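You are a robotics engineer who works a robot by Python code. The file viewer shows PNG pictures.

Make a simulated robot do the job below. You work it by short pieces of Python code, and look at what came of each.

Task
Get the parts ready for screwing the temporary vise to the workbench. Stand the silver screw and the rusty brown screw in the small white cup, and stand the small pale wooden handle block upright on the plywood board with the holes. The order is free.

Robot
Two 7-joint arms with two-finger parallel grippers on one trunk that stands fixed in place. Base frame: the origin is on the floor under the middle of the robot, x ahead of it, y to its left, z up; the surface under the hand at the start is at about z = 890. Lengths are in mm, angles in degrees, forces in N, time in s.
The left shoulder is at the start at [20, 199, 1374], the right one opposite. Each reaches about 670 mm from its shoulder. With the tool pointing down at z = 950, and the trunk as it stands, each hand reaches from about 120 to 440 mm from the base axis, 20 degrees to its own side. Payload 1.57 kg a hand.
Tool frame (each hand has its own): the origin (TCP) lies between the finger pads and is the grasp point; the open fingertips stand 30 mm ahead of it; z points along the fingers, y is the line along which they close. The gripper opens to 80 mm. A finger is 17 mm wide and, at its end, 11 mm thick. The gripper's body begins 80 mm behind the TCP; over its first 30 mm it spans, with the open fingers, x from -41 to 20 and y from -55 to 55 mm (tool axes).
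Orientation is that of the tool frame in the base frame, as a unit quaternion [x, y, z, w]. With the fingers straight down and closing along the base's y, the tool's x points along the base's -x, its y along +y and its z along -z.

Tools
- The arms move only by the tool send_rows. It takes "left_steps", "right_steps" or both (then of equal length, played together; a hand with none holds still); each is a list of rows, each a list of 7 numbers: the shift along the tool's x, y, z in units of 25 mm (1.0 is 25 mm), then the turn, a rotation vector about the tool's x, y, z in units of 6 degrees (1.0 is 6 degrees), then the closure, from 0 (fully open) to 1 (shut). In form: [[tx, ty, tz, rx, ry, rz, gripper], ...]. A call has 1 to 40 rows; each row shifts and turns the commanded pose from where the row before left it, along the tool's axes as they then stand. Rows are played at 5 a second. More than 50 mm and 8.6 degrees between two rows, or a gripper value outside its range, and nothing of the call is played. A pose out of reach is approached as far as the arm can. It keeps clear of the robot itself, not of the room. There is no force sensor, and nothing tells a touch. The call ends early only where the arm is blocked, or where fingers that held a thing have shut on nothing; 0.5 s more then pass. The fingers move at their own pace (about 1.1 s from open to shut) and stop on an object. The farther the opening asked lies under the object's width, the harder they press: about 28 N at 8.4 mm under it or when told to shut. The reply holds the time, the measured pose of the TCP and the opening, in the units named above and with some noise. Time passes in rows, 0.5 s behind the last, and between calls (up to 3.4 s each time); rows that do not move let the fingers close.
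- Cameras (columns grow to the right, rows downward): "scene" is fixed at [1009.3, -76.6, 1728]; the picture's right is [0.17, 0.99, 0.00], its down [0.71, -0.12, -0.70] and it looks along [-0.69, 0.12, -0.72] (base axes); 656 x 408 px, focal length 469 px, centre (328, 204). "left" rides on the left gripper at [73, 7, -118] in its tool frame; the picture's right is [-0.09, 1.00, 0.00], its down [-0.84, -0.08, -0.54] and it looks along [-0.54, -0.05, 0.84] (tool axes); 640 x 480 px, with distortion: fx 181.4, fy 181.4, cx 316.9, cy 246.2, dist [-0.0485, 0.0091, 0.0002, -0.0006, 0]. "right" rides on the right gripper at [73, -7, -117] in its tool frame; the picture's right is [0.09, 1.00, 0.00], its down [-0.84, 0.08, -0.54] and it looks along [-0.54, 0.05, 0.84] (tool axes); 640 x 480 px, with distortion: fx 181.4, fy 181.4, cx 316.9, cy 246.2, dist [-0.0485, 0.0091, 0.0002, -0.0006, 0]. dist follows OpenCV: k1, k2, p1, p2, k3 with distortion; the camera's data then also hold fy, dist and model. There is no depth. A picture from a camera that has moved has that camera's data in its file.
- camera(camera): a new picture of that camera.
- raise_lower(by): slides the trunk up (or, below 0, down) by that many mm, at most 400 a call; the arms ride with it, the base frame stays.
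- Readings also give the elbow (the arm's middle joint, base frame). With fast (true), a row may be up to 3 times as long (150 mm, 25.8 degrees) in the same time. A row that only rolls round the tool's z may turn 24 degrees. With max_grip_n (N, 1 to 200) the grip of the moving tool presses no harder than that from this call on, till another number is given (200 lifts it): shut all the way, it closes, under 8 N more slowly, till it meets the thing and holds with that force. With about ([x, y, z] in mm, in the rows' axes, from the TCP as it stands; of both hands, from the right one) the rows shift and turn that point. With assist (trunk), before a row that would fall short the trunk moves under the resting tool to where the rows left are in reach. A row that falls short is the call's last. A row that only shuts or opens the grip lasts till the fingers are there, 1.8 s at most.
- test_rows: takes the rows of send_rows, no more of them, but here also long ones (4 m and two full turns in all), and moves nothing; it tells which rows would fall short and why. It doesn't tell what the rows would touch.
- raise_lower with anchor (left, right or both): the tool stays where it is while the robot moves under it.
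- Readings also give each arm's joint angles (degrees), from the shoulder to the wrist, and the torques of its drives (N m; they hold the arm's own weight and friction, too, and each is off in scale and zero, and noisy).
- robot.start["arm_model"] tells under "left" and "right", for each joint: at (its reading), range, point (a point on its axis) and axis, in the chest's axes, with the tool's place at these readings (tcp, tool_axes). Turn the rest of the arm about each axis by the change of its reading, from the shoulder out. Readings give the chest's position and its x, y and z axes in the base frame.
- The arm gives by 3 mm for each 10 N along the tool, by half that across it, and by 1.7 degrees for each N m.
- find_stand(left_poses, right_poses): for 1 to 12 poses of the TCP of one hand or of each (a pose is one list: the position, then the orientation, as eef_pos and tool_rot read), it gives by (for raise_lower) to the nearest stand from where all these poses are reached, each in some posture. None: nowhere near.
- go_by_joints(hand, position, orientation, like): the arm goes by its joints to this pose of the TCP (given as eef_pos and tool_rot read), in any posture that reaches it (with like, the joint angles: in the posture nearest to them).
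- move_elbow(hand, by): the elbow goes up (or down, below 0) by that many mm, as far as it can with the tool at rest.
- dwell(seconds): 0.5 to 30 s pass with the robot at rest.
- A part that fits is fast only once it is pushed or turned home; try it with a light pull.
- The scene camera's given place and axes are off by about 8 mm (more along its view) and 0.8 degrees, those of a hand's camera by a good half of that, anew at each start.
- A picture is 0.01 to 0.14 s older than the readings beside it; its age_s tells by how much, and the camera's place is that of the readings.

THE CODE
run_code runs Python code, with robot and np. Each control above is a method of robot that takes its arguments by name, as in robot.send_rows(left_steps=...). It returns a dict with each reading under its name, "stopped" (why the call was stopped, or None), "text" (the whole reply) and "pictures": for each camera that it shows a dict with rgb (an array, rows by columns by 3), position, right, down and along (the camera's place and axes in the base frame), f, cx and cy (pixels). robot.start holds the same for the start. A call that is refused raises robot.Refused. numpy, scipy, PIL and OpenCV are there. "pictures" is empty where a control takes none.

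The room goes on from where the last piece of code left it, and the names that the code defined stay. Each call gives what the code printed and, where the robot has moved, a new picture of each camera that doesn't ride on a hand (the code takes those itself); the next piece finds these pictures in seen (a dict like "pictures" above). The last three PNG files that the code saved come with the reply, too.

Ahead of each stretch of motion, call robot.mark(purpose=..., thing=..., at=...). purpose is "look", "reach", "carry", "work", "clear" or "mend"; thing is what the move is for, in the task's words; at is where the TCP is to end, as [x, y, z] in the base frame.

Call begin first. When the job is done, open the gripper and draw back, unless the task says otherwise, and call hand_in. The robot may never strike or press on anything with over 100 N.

Request:
begin()

```text
The code runs in /workdir/runs/start0.
t: 0.0
left_eef_pos: [372.9, 205.4, 1201.4]
left_tool_rot: [0.0, 1.0, 0.0, 0.0]
left_grip_width: 79.8
left_joint angles: [70.8, 38.9, -52.4, 92.9, 75.0, -115.2, 45.7]
left_joint torques: [7.92, 1.02, 3.85, 1.29, 0.01, -0.04, 0.01]
left_elbow: [214.1, 331.5, 1324.3]
right_eef_pos: [373.1, -152.9, 1250.2]
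right_tool_rot: [0.001, 1.0, -0.001, 0.001]
right_grip_width: 79.9
right_joint angles: [88.9, 32.6, -67.8, 88.7, -91.5, 111.6, -124.3]
right_joint torques: [7.96, 0.01, 3.76, 0.12, 0.0, 0.0, 0.03]
right_elbow: [233.9, -306.8, 1380.2]
trunk travel left (down, up): [-749.0, 491.0]
chest position: [0.9, 0.7, 1374.3]
chest axes: [[1.0, 0.0, 0.0], [0.0, 1.0, 0.0], [0.0, 0.0, 1.0]]
at 0 s; pictures: scene
```

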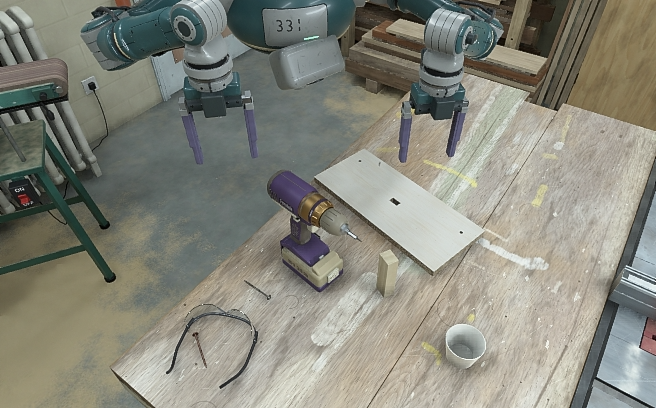

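```python
from PIL import Image
import json, cv2
print(robot.start.keys())
print(robot.start['arm_model'])
P=robot.start['pictures']['scene']
print({k:v for k,v in P.items() if k!='rgb'})
Image.fromarray(P['rgb']).resize((1968,1224),Image.LANCZOS).save('s0.png')
L=robot.camera(camera='left'); R=robot.camera(camera='right')
for n,r in (('left',L),('right',R)):
    p=r['pictures'][n]
    print({k:v for k,v in p.items() if k!='rgb'})
    Image.fromarray(p['rgb']).resize((1280,960),Image.LANCZOS).save(n+'0.png')
print(L['text'])
```

```text
dict_keys(['stopped', 'text', 't', 'left_eef_pos', 'left_tool_rot', 'left_grip_width', 'left_joint angles', 'left_joint torques', 'left_elbow', 'right_eef_pos', 'right_tool_rot', 'right_grip_width', 'right_joint angles', 'right_joint torques', 'right_elbow', 'trunk travel left (down, up)', 'chest position', 'chest axes', 'pictures', 'arm_model'])
{'left': {'at': [70.82, 38.87, -52.42, 92.94, 74.97, -115.17, 45.75], 'range': [[-66.0, 170.0], [-23.0, 147.0], [-147.0, 147.0], [2.0, 144.0], [-164.0, 164.0], [-115.0, 115.0], [-172.0, 172.0]], 'point': [[20.0, 137.8, 0.0], [20.0, 198.9, 0.0], [72.8, 244.0, -18.4], [213.5, 332.9, -50.4], [278.2, 302.7, -26.5], [373.0, 205.3, 37.4], [373.0, 205.3, -17.6]], 'axis': [[0.0, -1.0, 0.0], [0.3285, 0.0, 0.9445], [-0.7354, -0.6276, 0.2557], [0.1012, -0.4748, -0.8743], [-0.6315, 0.6484, -0.4252], [-0.7162, -0.6979, -0.0006], [-0.0004, -0.0004, 1.0]], 'slides': [False, False, False, False, False, False, False], 'tcp': [373.1, 205.4, -172.6], 'tool_axes': [[-1.0, -0.0001, -0.0004], [-0.0001, 1.0, 0.0004], [0.0004, 0.0004, -1.0]]}, 'right': {'at': [88.91, 32.61, -67.76, 88.73, -91.5, 111.6, -124.31], 'range': [[-66.0, 170.0], [-23.0, 147.0], [-147.0, 147.0], [2.0, 144.0], [-164.0, 164.0], [-115.0, 115.0], [-172.0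, 172.0]], 'point': [[20.0, -137.8, 0.0], [20.0, -198.9, 0.0], [80.4, -237.6, -1.2], [234.7, -307.4, 5.8], [293.5, -267.8, 31.2], [372.3, -152.5, 86.5], [372.3, -152.5, 31.5]], 'axis': [[0.0, -1.0, 0.0], [-0.0191, 0.0, -0.9998], [0.8422, -0.5389, -0.0161], [-0.1863, -0.3188, 0.9293], [0.5246, 0.7675, 0.3685], [-0.8256, 0.5643, 0.0], [0.0002, 0.0002, -1.0]], 'slides': [False, False, False, False, False, False, False], 'tcp': [372.3, -152.5, -123.5], 'tool_axes': [[-1.0, 0.0006, -0.0002], [0.0006, 1.0, 0.0002], [0.0002, 0.0002, -1.0]]}}
{'position': array([1009.3,  -76.6, 1728. ]), 'right': array([0.1691, 0.9856, 0.    ]), 'down': array([ 0.7065, -0.1212, -0.6973]), 'along': array([-0.6872,  0.1179, -0.7168]), 'f': 469.1, 'cx': 328.0, 'cy': 204.0, 'age_s': 0.053}
{'position': array([ 300.6,  211.7, 1318.8]), 'right': array([ 9.160e-02,  9.958e-01, -3.000e-04]), 'down': array([ 0.8368, -0.0768,  0.5421]), 'along': array([ 0.5398, -0.0499, -0.8403]), 'f': 181.4, 'cx': 316.9, 'cy': 246.2, 'fy': 181.4, 'dist': array([-0.0485,  0.0091,  0.0002, -0.0006,  0.    ]), 'model': 'radial', 'age_s': 0.036}
{'position': array([ 298.4, -160.5, 1368. ]), 'right': array([-9.050e-02,  9.959e-01, -5.000e-04]), 'down': array([0.8364, 0.0762, 0.5429]), 'along': array([ 0.5407,  0.0487, -0.8398]), 'f': 181.4, 'cx': 316.9, 'cy': 246.2, 'fy': 181.4, 'dist': array([-0.0485,  0.0091,  0.0002, -0.0006,  0.    ]), 'model': 'radial', 'age_s': 0.046}
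taken
at 0 s; pictures: s0.png, left0.png, right0.png
```

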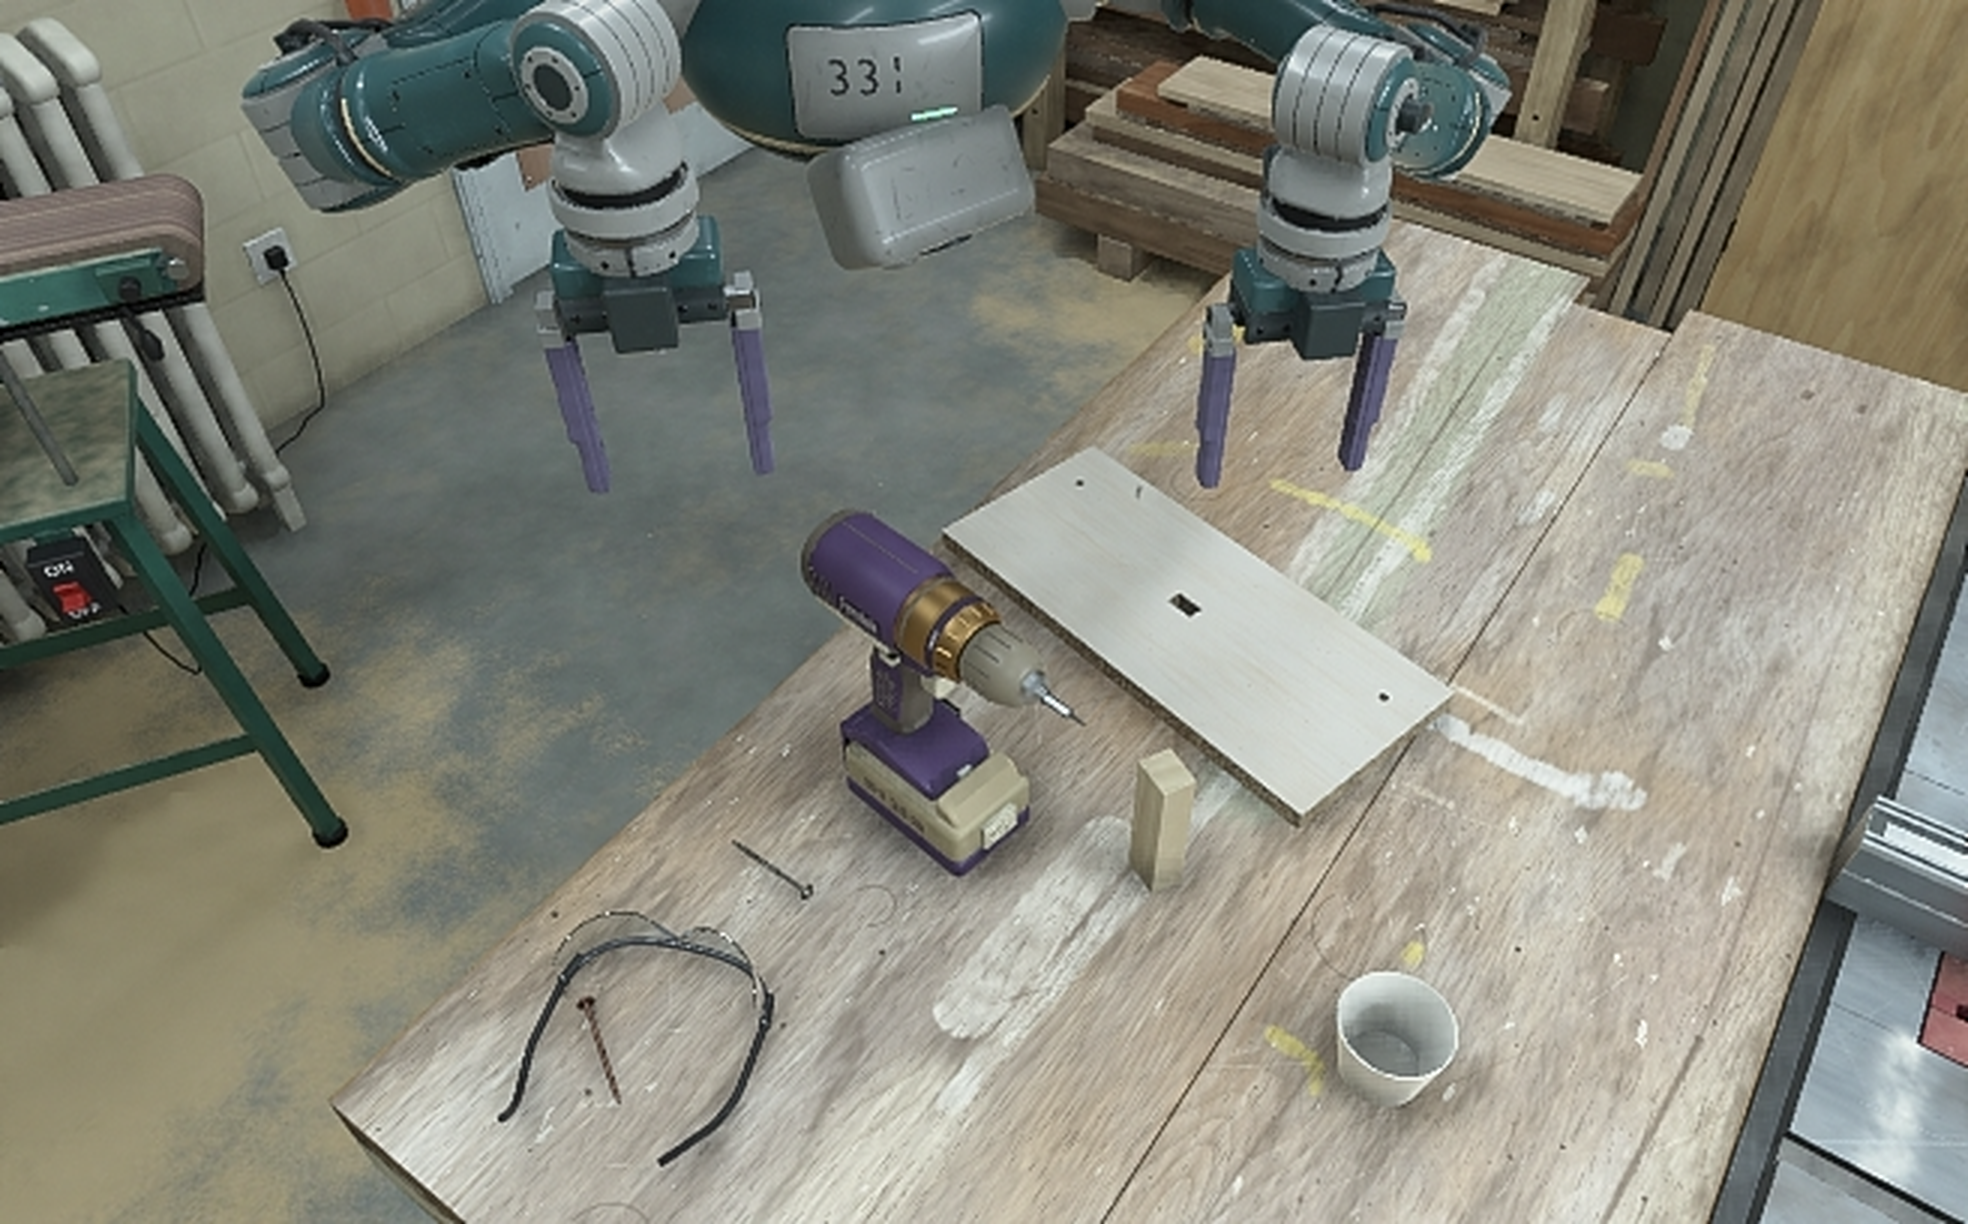

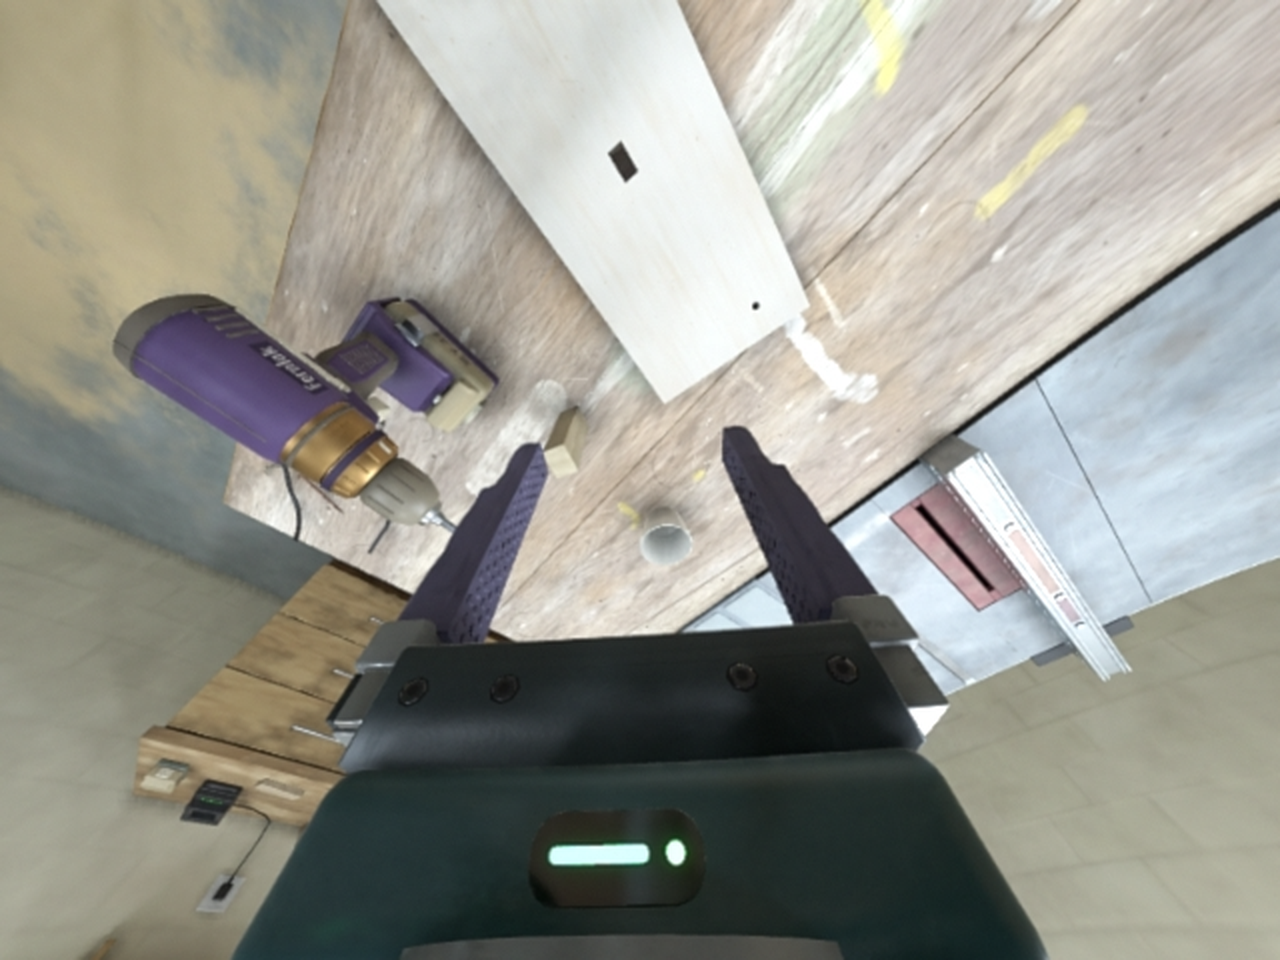

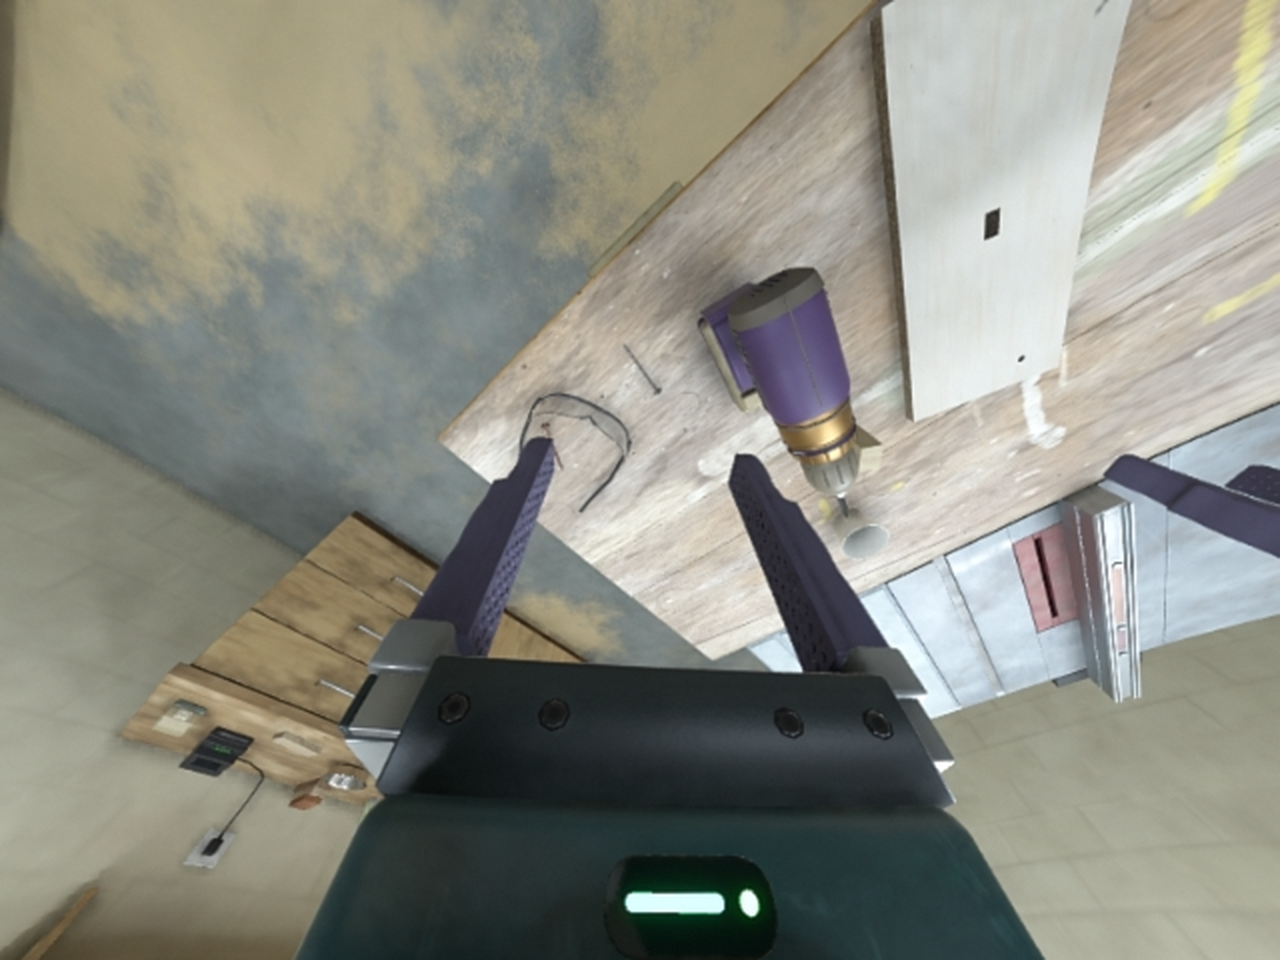

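```python
from scipy.spatial.transform import Rotation as Rot, Slerp
from scipy.optimize import least_squares
from PIL import ImageDraw
S0=robot.start['pictures']['scene']; L0=L['pictures']['left']; R0=R['pictures']['right']
def ray(p,u,v):
    if 'dist' in p:
        K=np.array([[p['f'],0,p['cx']],[0,p.get('fy',p['f']),p['cy']],[0,0,1.]])
        x,y=cv2.undistortPointsIter(np.array([[[u,v]]],float),K,np.array(p['dist'],float),None,None,(3,100,1e-9))[0,0]
    else:
        x=(u-p['cx'])/p['f']; y=(v-p['cy'])/p['f']
    d=np.array(p['along'])+x*np.array(p['right'])+y*np.array(p['down'])
    return np.array(p['position'],float),d/np.linalg.norm(d)
def onz(p,u,v,z):
    o,d=ray(p,u,v); return o+d*(z-o[2])/d[2]
def proj(p,X):
    X=np.atleast_2d(np.array(X,float))-np.array(p['position'])
    c=np.stack([X@np.array(p['right']),X@np.array(p['down']),X@np.array(p['along'])],1)
    x=c[:,0]/c[:,2]; y=c[:,1]/c[:,2]
    if 'dist' in p:
        k1,k2,p1,p2,k3=p['dist']; r2=x*x+y*y; f=1+k1*r2+k2*r2*r2+k3*r2**3
        x,y=x*f+2*p1*x*y+p2*(r2+2*x*x), y*f+p1*(r2+2*y*y)+2*p2*x*y
    return np.stack([p['cx']+p['f']*x,p['cy']+p['f']*y],1).squeeze()
def tri(*obs):
    A=np.zeros((3,3));b=np.zeros(3);rs=[ray(*o) for o in obs]
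    for o,d in rs:
        M=np.eye(3)-np.outer(d,d);A+=M;b+=M@o
    X=np.linalg.solve(A,b)
    return X.round(1),[round(float(np.linalg.norm(np.cross(X-o,d))),1) for o,d in rs]
def crop(p,x0,y0,x1,y1,s,name,pts=None,grid=10):
    im=Image.fromarray(p['rgb']).crop((x0,y0,x1,y1)).resize(((x1-x0)*s,(y1-y0)*s),Image.BICUBIC)
    d=ImageDraw.Draw(im)
    if grid:
        for x in range((x0//grid+1)*grid,x1,grid):
            X=(x-x0+.5)*s; d.line([(X,0),(X,8)],fill=(255,0,0)); d.text((X-8,10),str(x),fill=(255,0,0))
        for y in range((y0//grid+1)*grid,y1,grid):
            Y=(y-y0+.5)*s; d.line([(0,Y),(8,Y)],fill=(255,0,0)); d.text((10,Y-5),str(y),fill=(255,0,0))
    if pts is not None:
        for u,v in np.atleast_2d(pts):
            X=(u-x0+.5)*s;Y=(v-y0+.5)*s
            d.ellipse([X-2,Y-2,X+2,Y+2],fill=(0,255,0))
    im.save(name); return im
crop(S0,150,265,290,400,8,'a.png')
crop(S0,300,140,500,380,5,'b.png')
crop(R0,240,150,360,270,9,'c.png')
```

```text
at 0 s; pictures: a.png, b.png, c.png
```

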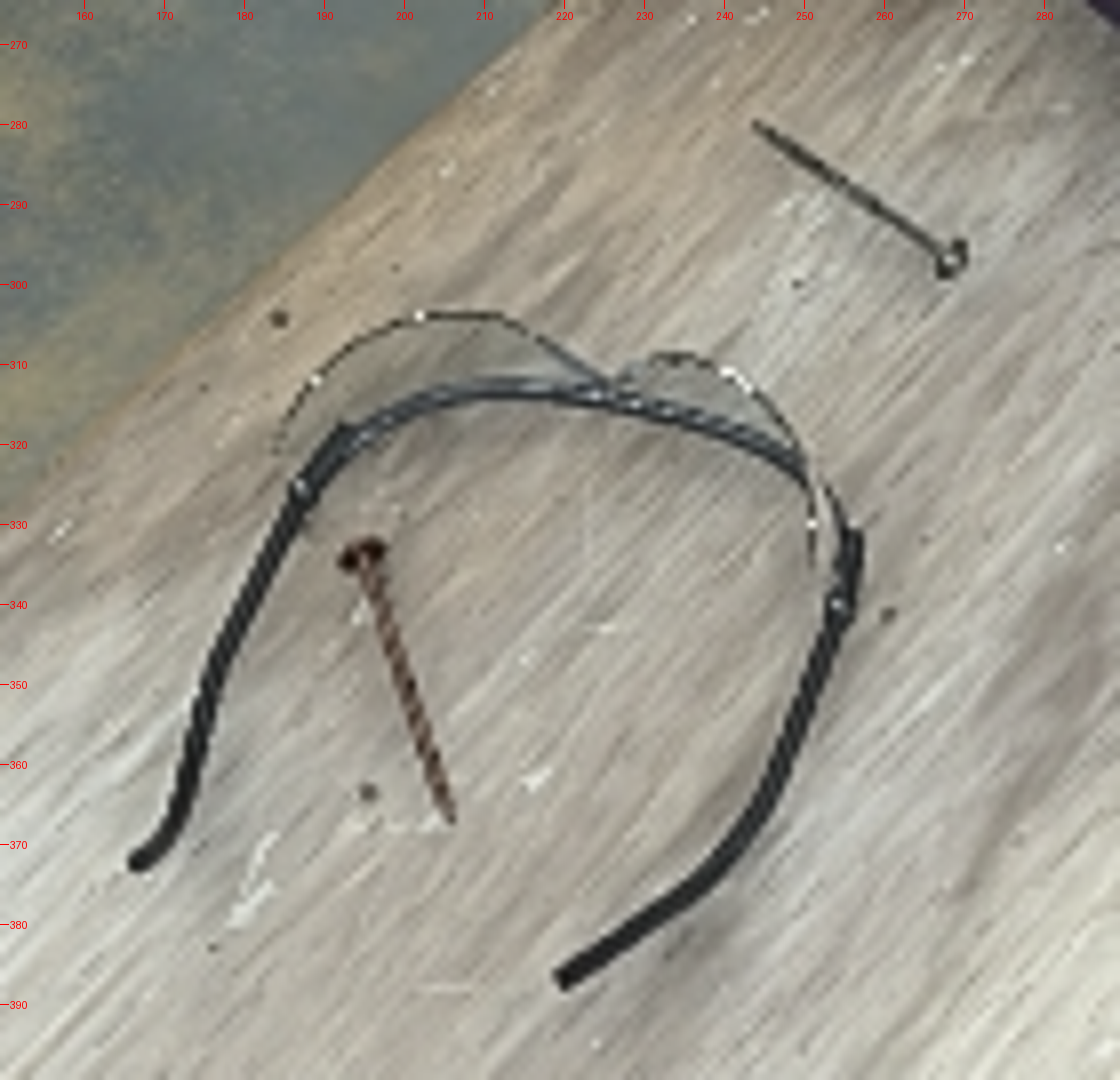

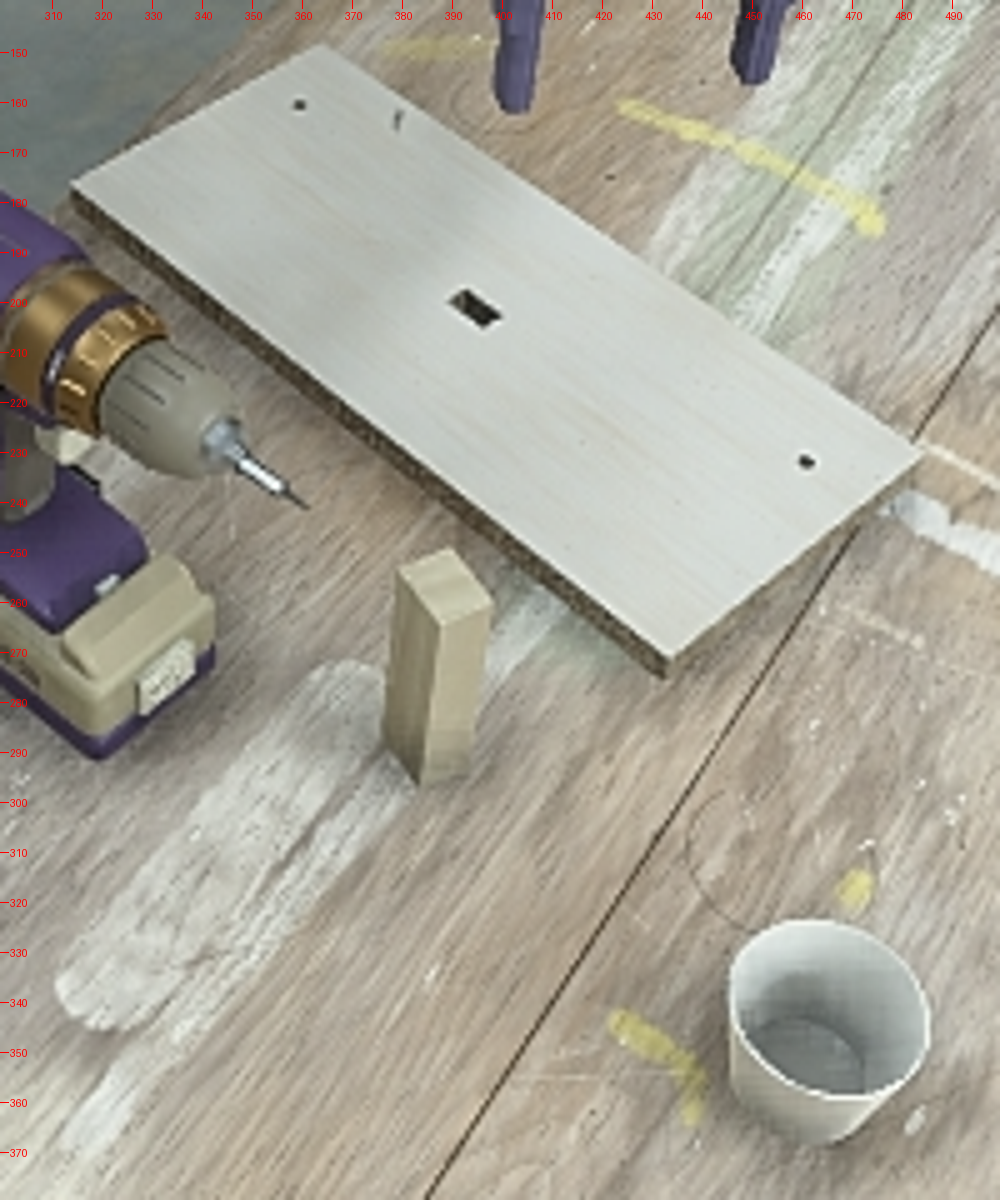

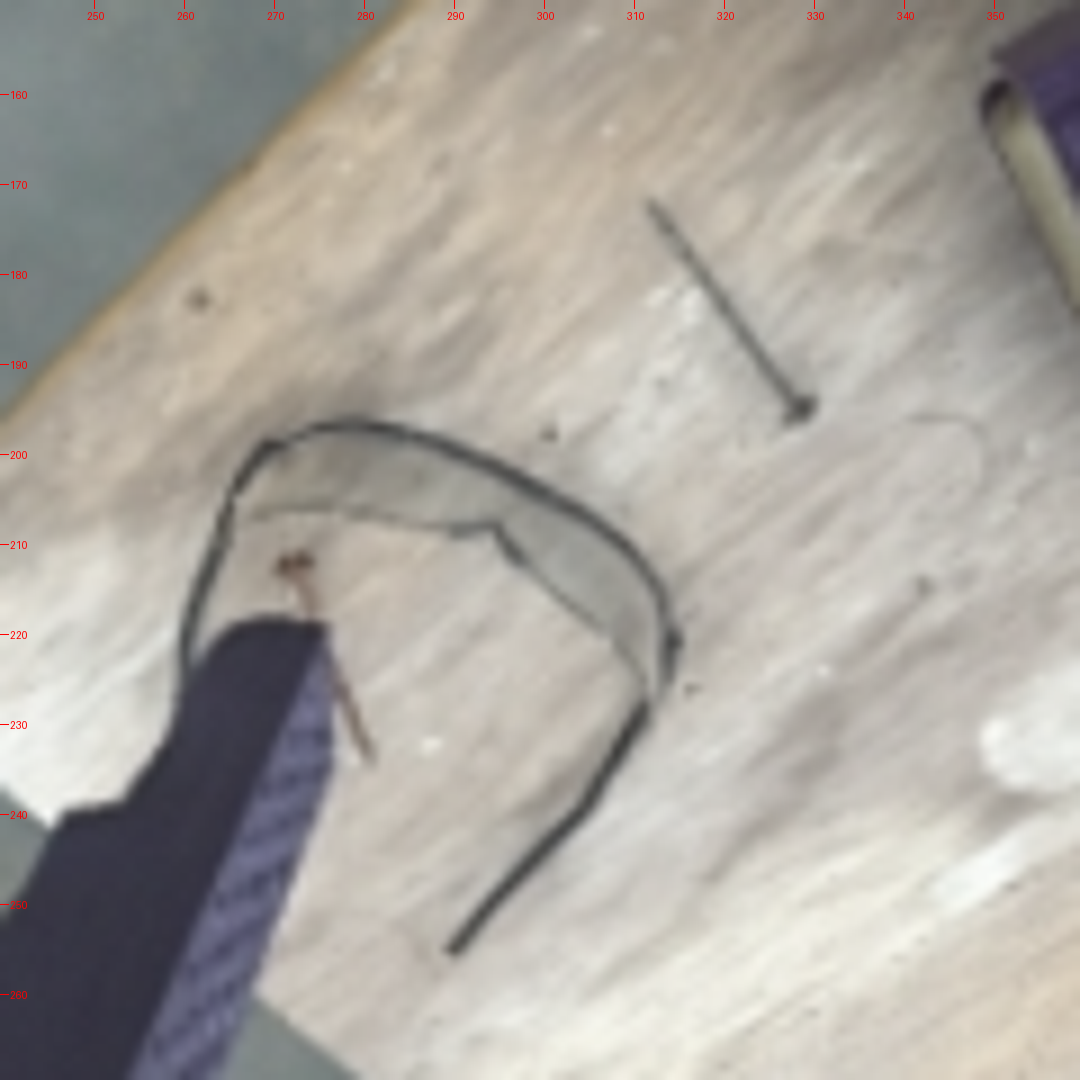

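```python
print('silver tip',tri((S0,243.8,280),(R0,311.5,171.8)))
print('silver head',tri((S0,268.5,297),(R0,328.3,195)))
print('rust head',tri((S0,194.8,333.5),(R0,272.2,212.2)))
print('rust tip',tri((S0,206,367.5),(R0,280.8,234.2)))
print('spot',tri((S0,184.3,304.3),(R0,261.5,182.7)))
print('spot2',tri((S0,260.5,341.3),(R0,316.3,226)))
print('glass tip',tri((S0,219.5,387),(R0,289.7,255)))
print('hole mid',tri((S0,394.5,201.2),(R0,495.5,111.5),(L0,311.2,80.5)))
print('hole',tri((S0,460.8,231.8),(R0,510.2,178.8),(L0,377.5,152.7)))
print('corner',tri((S0,433.3,270.8),(R0,456.5,209.5),(L0,332.3,201)))
crop(L0,250,130,430,300,6,'a.png')
crop(R0,400,90,560,300,5,'b.png')
crop(S0,255,160,405,305,7,'c.png')
```

```text
silver tip (array([ 389.5, -161.9,  874.8]), [4.5, 4.5])
silver head (array([ 444.8, -111.8,  878. ]), [4.3, 4.3])
rust head (array([ 506.7, -263.9,  883.2]), [5.6, 5.6])
rust tip (array([ 579.4, -241.9,  878. ]), [5.2, 5.2])
spot (array([ 428.6, -290.2,  874.8]), [6.5, 6.5])
spot2 (array([ 542.7, -135.9,  875.9]), [4.4, 4.4])
glass tip (array([ 635. , -211.4,  907. ]), [4.1, 4.1])
hole mid (array([223. , 218.2, 897.2]), [9.7, 4.6, 9.6])
hole (array([350.8, 344.5, 896.6]), [7.1, 4.4, 8.8])
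corner (array([447.2, 243.9, 897.3]), [8.0, 3.9, 8.8])
at 0 s; pictures: a.png, b.png, c.png
```

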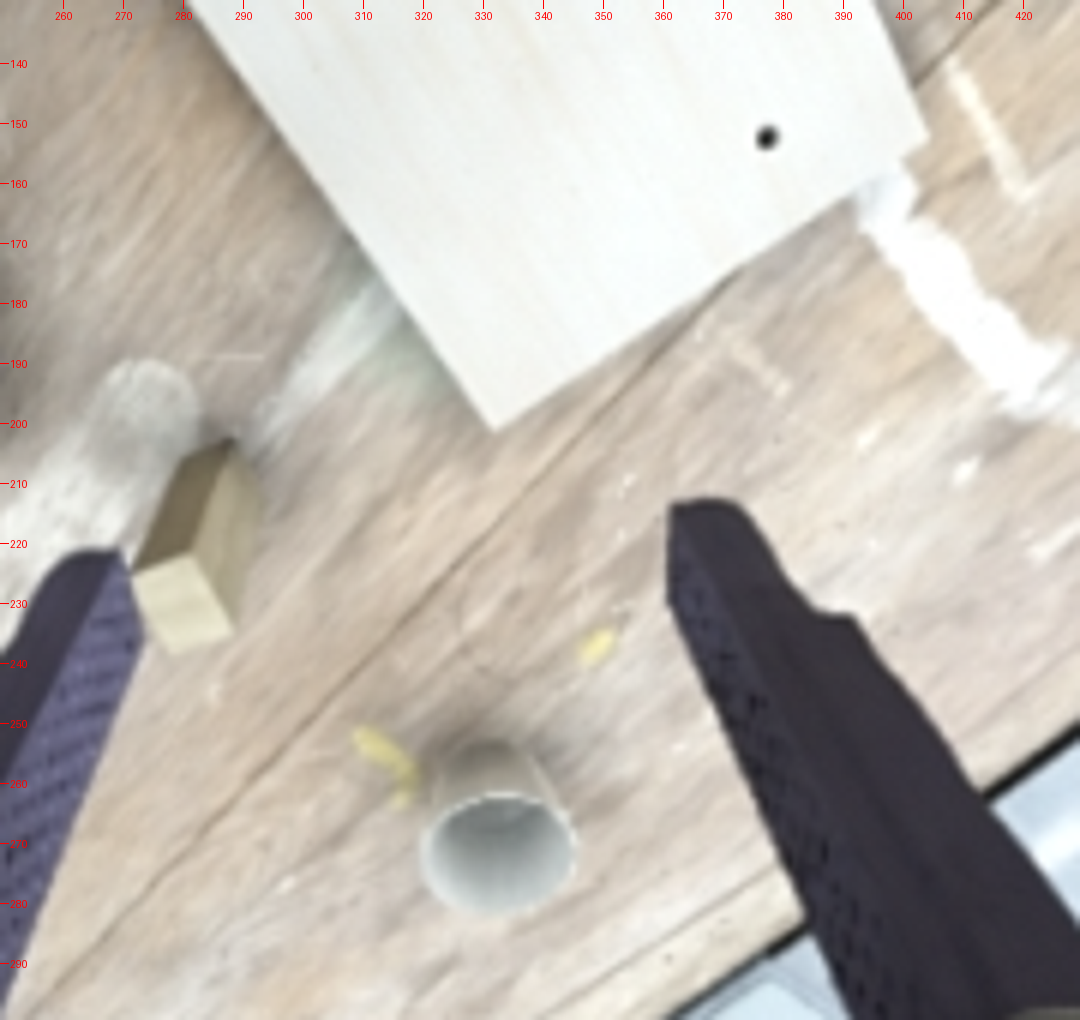

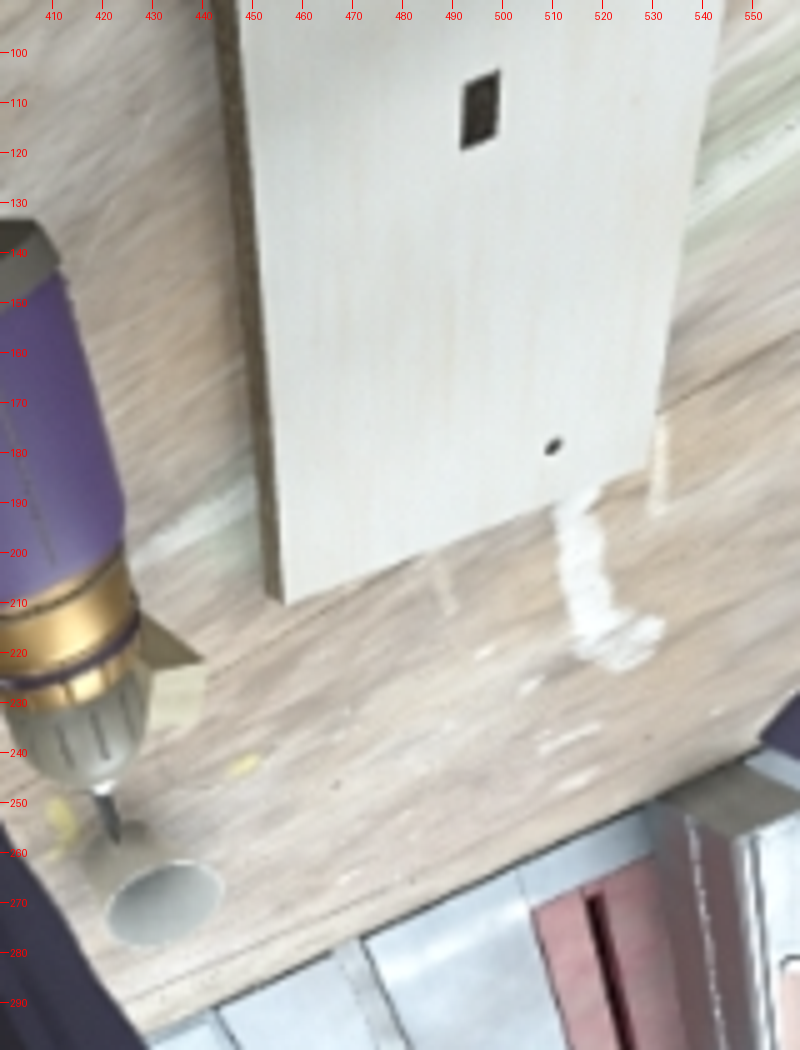

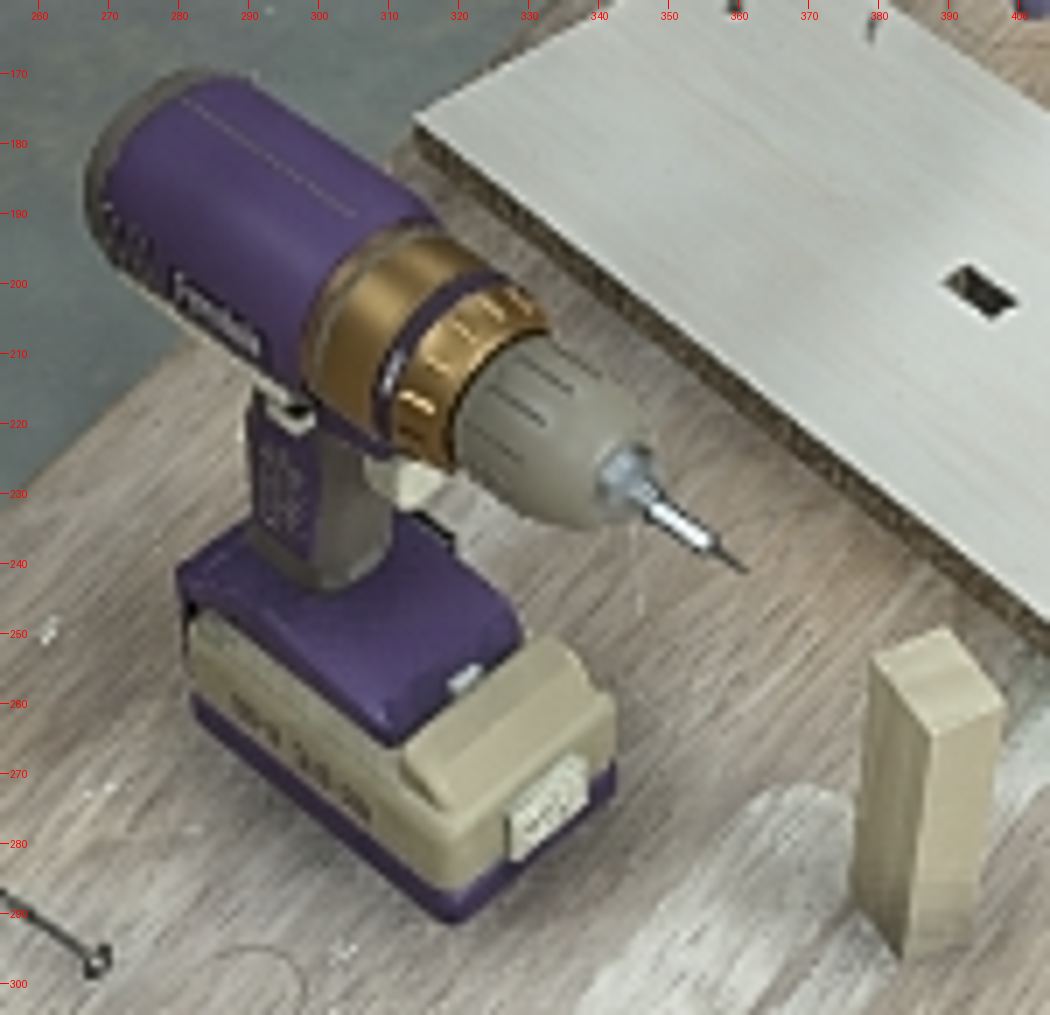

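```python
print('cup rim',tri((S0,465.5,341.5),(R0,432,270),(L0,332.5,271.5)))
print('block top',tri((S0,388.5,257),(L0,279.8,230)))
print('drill tip',tri((S0,361,241),(R0,422.5,258)))
crop(S0,170,80,280,175,9,'a.png')
crop(S0,385,80,480,175,9,'b.png')
crop(S0,215,0,375,110,7,'c.png')
for z in (1100,1150,1200,1250): print(z,onz(S0,305,85,z))
```

```text
cup rim (array([635.9, 234.3, 935.6]), [8.9, 3.4, 10.1])
block top (array([466.3, 129.2, 995.2]), [8.1, 8.1])
drill tip (array([ 491.5,   70.7, 1081.6]), [1.6, 1.6])
1100 [  -8.1279108    40.08963769 1100.        ]
1150 [  72.87749612   30.79906144 1150.        ]
1200 [ 153.88290303   21.50848519 1200.        ]
1250 [ 234.88830994   12.21790894 1250.        ]
at 0 s; pictures: a.png, b.png, c.png
```

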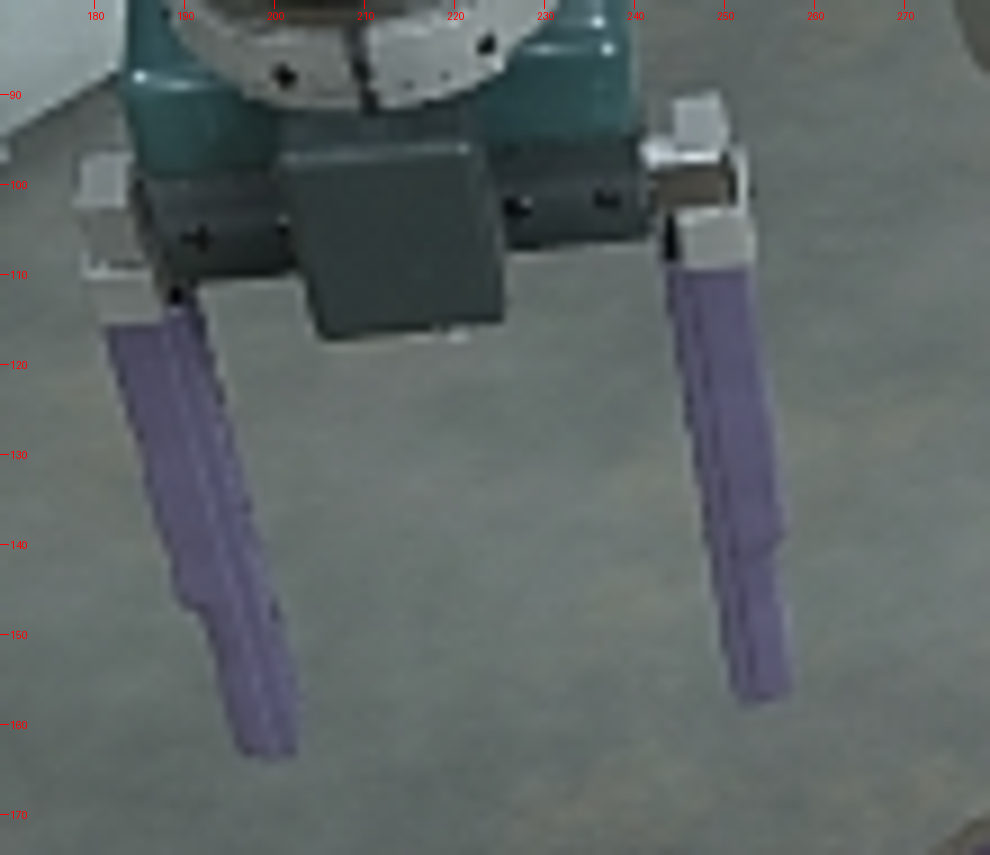

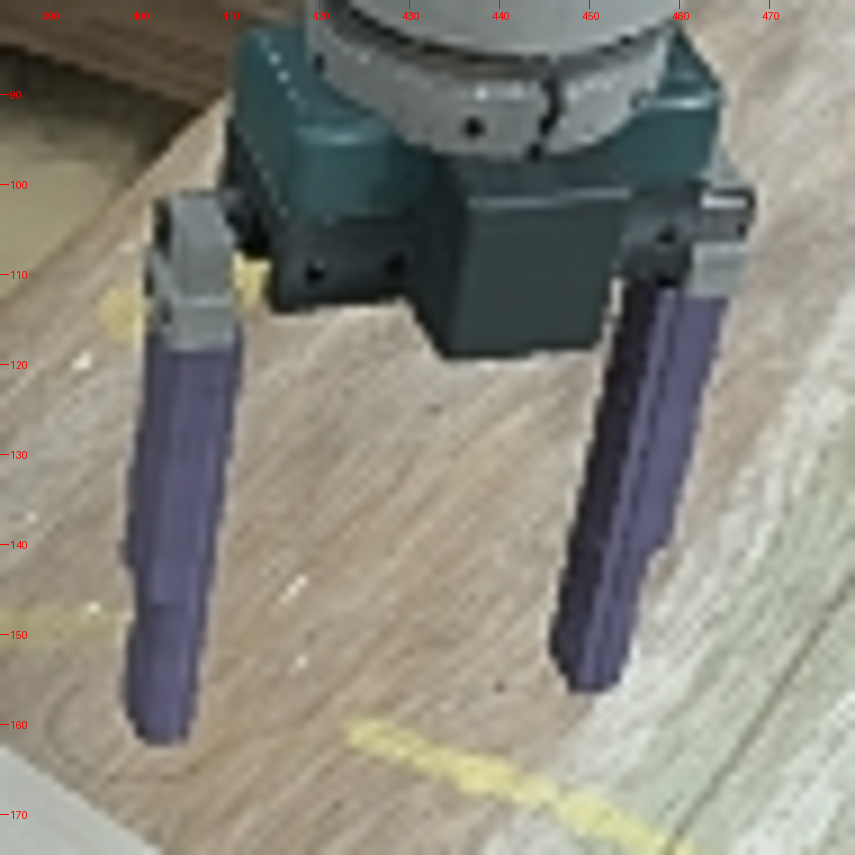

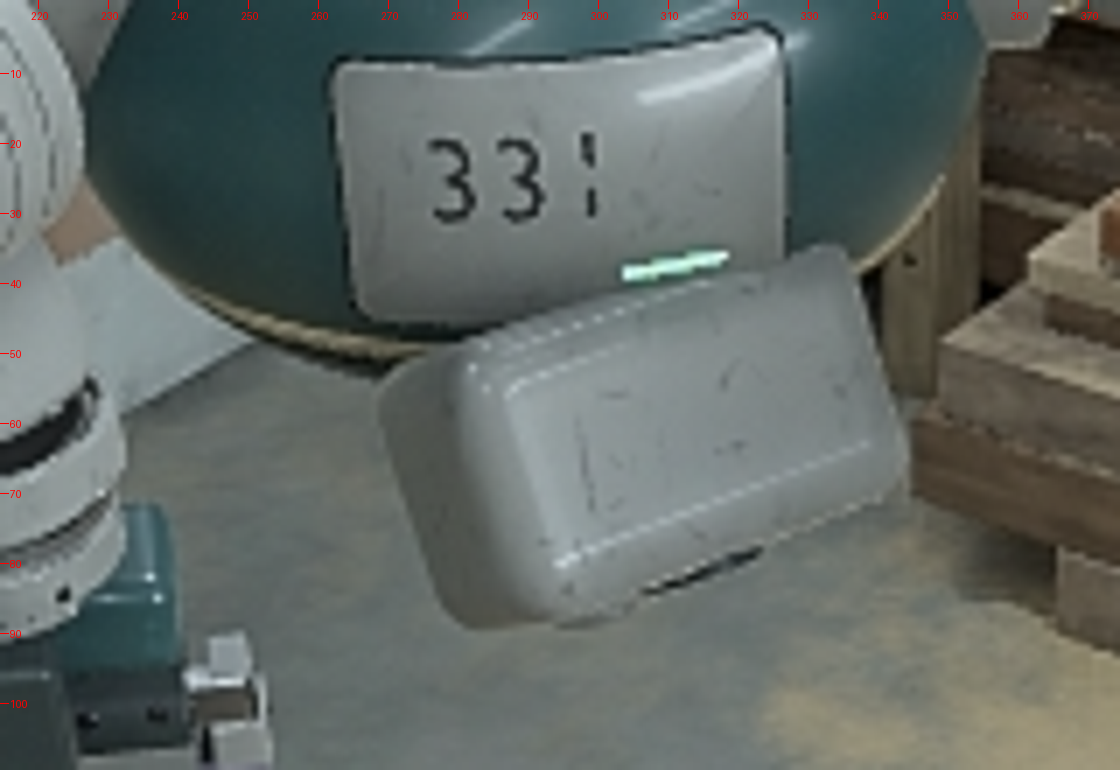

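```python
crop(R0,190,205,450,345,6,'a.png')
crop(L0,190,200,450,340,6,'b.png')
def T_of(r,h): return np.array(r[h+'_eef_pos'],float),Rot.from_quat(r[h+'_tool_rot'])
for h,p in (('right',R0),('left',L0)):
    t,Rm=T_of(robot.start,h)
    for q in ([8.5,-40,30],[8.5,40,30],[-8.5,-40,30],[-8.5,40,30],[8.5,-40,-60],[8.5,40,-60]):
        print(h,q,proj(p,t+Rm.apply(q)).round(1))
    for q in ([-8.5,-45,30],[-8.5,45,30]):
        print(' scene',proj(S0,t+Rm.apply(q)).round(1))
    print(Rm.inv().apply(p['position']-t), Rm.inv().apply([p['right'],p['down'],p['along']]))
print(R.keys())
for uv in ((111,367),(285,209),(410,90)): print(onz(S0,*uv,877))
for uv in ((314,176),(364,148.5),(484,230),(433.3,270.8)): print(onz(S0,*uv,897))
```

```text
right [8.5, -40, 30] [273.3 215. ]
right [8.5, 40, 30] [363.  222.6]
right [-8.5, -40, 30] [273.9 232.1]
right [-8.5, 40, 30] [358.9 238.9]
right [8.5, -40, -60] [234.3 292.6]
right [8.5, 40, -60] [402.5 302.9]
 scene [192.4 159.1]
 scene [246.8 153.4]
[  74.44868155   -7.98488225 -117.9335638 ] [[ 0.09249044  0.99571583 -0.00167461]
 [-0.83733129  0.07678945 -0.54137926]
 [-0.53891926  0.0514602   0.84077946]]
left [8.5, -40, 30] [271.6 220.4]
left [8.5, 40, 30] [362.3 212.7]
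left [-8.5, -40, 30] [275.7 236.9]
left [-8.5, 40, 30] [361.6 230. ]
left [8.5, -40, -60] [232.1 300.6]
left [8.5, 40, -60] [403.9 289.7]
 scene [397.6 158. ]
 scene [444.7 152.7]
[  72.3    6.3 -117.4] [[-9.160e-02  9.958e-01  3.000e-04]
 [-8.368e-01 -7.680e-02 -5.421e-01]
 [-5.398e-01 -4.990e-02  8.403e-01]]
dict_keys(['stopped', 'text', 'taken', 'pictures'])
[ 547.96517108 -413.89720237  877.        ]
[192.44912442 -45.73970258 877.        ]
[-280.13376839  420.37014874  877.        ]
[105.39105459  41.21028473 897.        ]
[ 16.49085861 195.74024864 897.        ]
[358.30610124 406.24409858 897.        ]
[450.64446284 251.15953889 897.        ]
at 0 s; pictures: a.png, b.png
```

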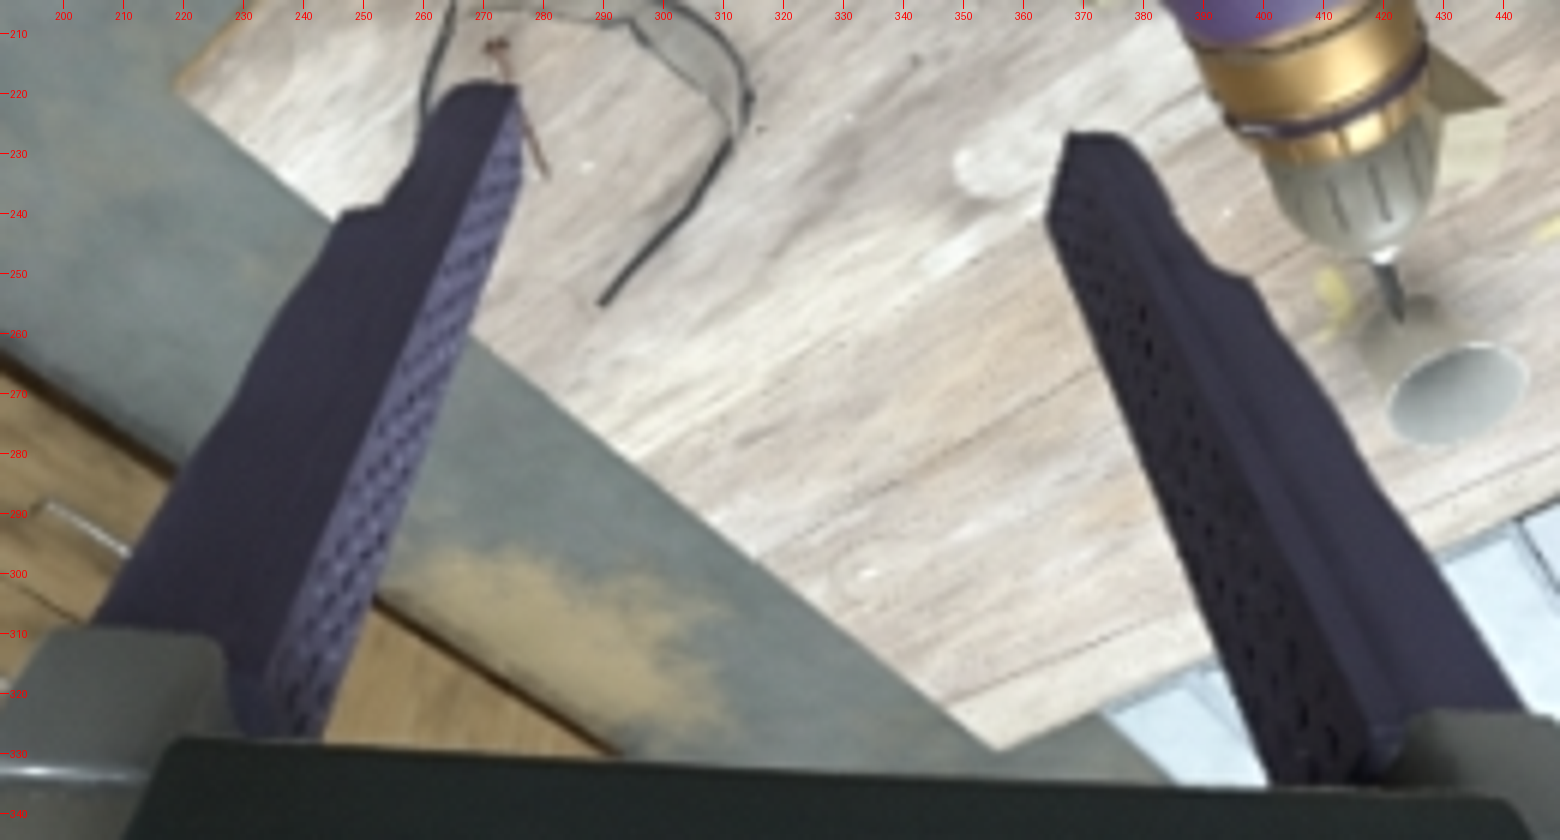

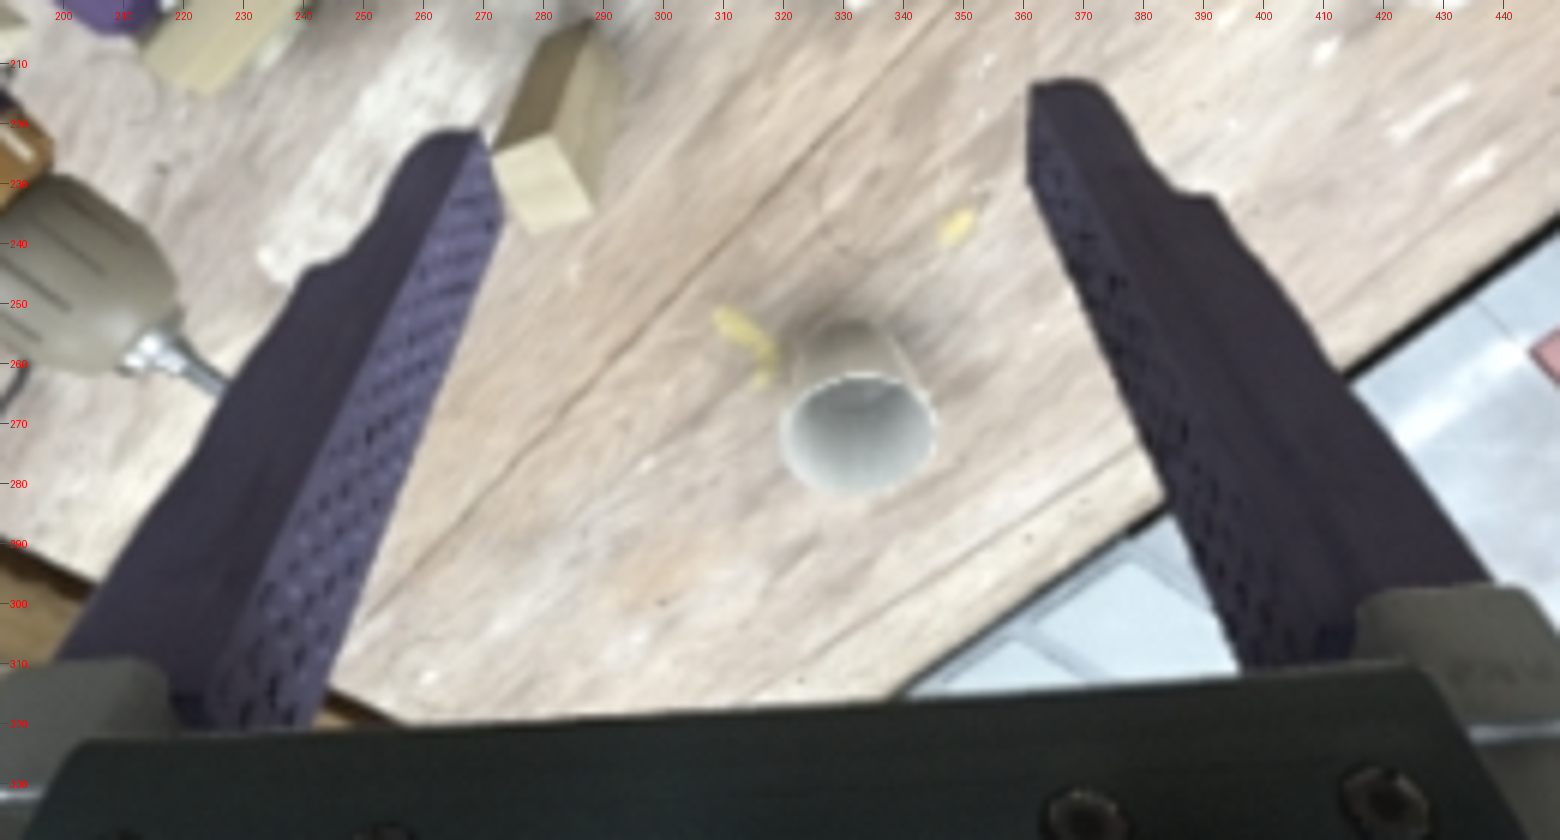

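```python
NOM={'left':(np.array([73,7,-118.]),None),'right':(np.array([73,-7,-117.]),None)}
def axes(p): 
    M=np.stack([p['right'],p['down'],p['along']],1); return Rot.from_matrix(M)
# average several still pictures (noise in both pixels and pose)
def shot(cam,n=4):
    ps=[robot.camera(camera=cam)['pictures'][cam] for _ in range(n)]
    p=dict(ps[0]); p['rgb']=np.mean([q['rgb'].astype(float) for q in ps],0).round().astype(np.uint8)
    for k in ('position','right','down','along'): p[k]=np.mean([q[k] for q in ps],0)
    p['sd']=np.std([q['position'] for q in ps],0); p['cam']=cam
    return p
a=shot('right');b=shot('left');c=shot('scene')
print(a['position'],a['sd'],b['position'],b['sd'],np.abs(a['rgb'].astype(float)-R0['rgb']).mean(),np.abs(c['rgb'].astype(float)-S0['rgb']).mean())
PIC={'S0':c,'L0':b,'R0':a}
CAL={'scene':np.zeros(6),'left':np.zeros(6),'right':np.zeros(6)}
def corr(p,cal=None,extra=None):
    v=(cal or CAL)[p['cam']].copy()
    e=p.get('extra') if extra is None else extra
    if e is not None: v=v+e
    Rm=axes(p); q=dict(p); q['position']=p['position']+Rm.apply(v[:3])
    M=(Rm*Rot.from_rotvec(np.radians(v[3:]))).as_matrix()
    q['right'],q['down'],q['along']=M.T
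    return q
def ortho(p,x0,x1,y0,y1,z,res=1.0):
    xs=np.arange(x0,x1,res); ys=np.arange(y0,y1,res)
    X,Y=np.meshgrid(xs,ys,indexing='ij')
    W=np.stack([X.ravel(),Y.ravel(),np.full(X.size,z)],1)
    uv=proj(p,W).astype(np.float32)
    D=W-p['position']; bad=(D@p['along'])/np.linalg.norm(D,axis=1)<0.33
    uv[bad]=-10
    return cv2.remap(p['rgb'],uv[:,0].reshape(X.shape),uv[:,1].reshape(X.shape),cv2.INTER_CUBIC)
Image.fromarray(np.vstack([ortho(PIC[k],100,800,-450,750,877,1.0) for k in ('S0','L0','R0')])).save('a.png')
```

```text
[ 298.4 -160.5 1368. ] [0. 0. 0.] [ 300.6  211.7 1318.8] [0. 0. 0.] 3.0197667100694443 0.6489954467559381
at 0 s; pictures: none, as the robot has not moved
```

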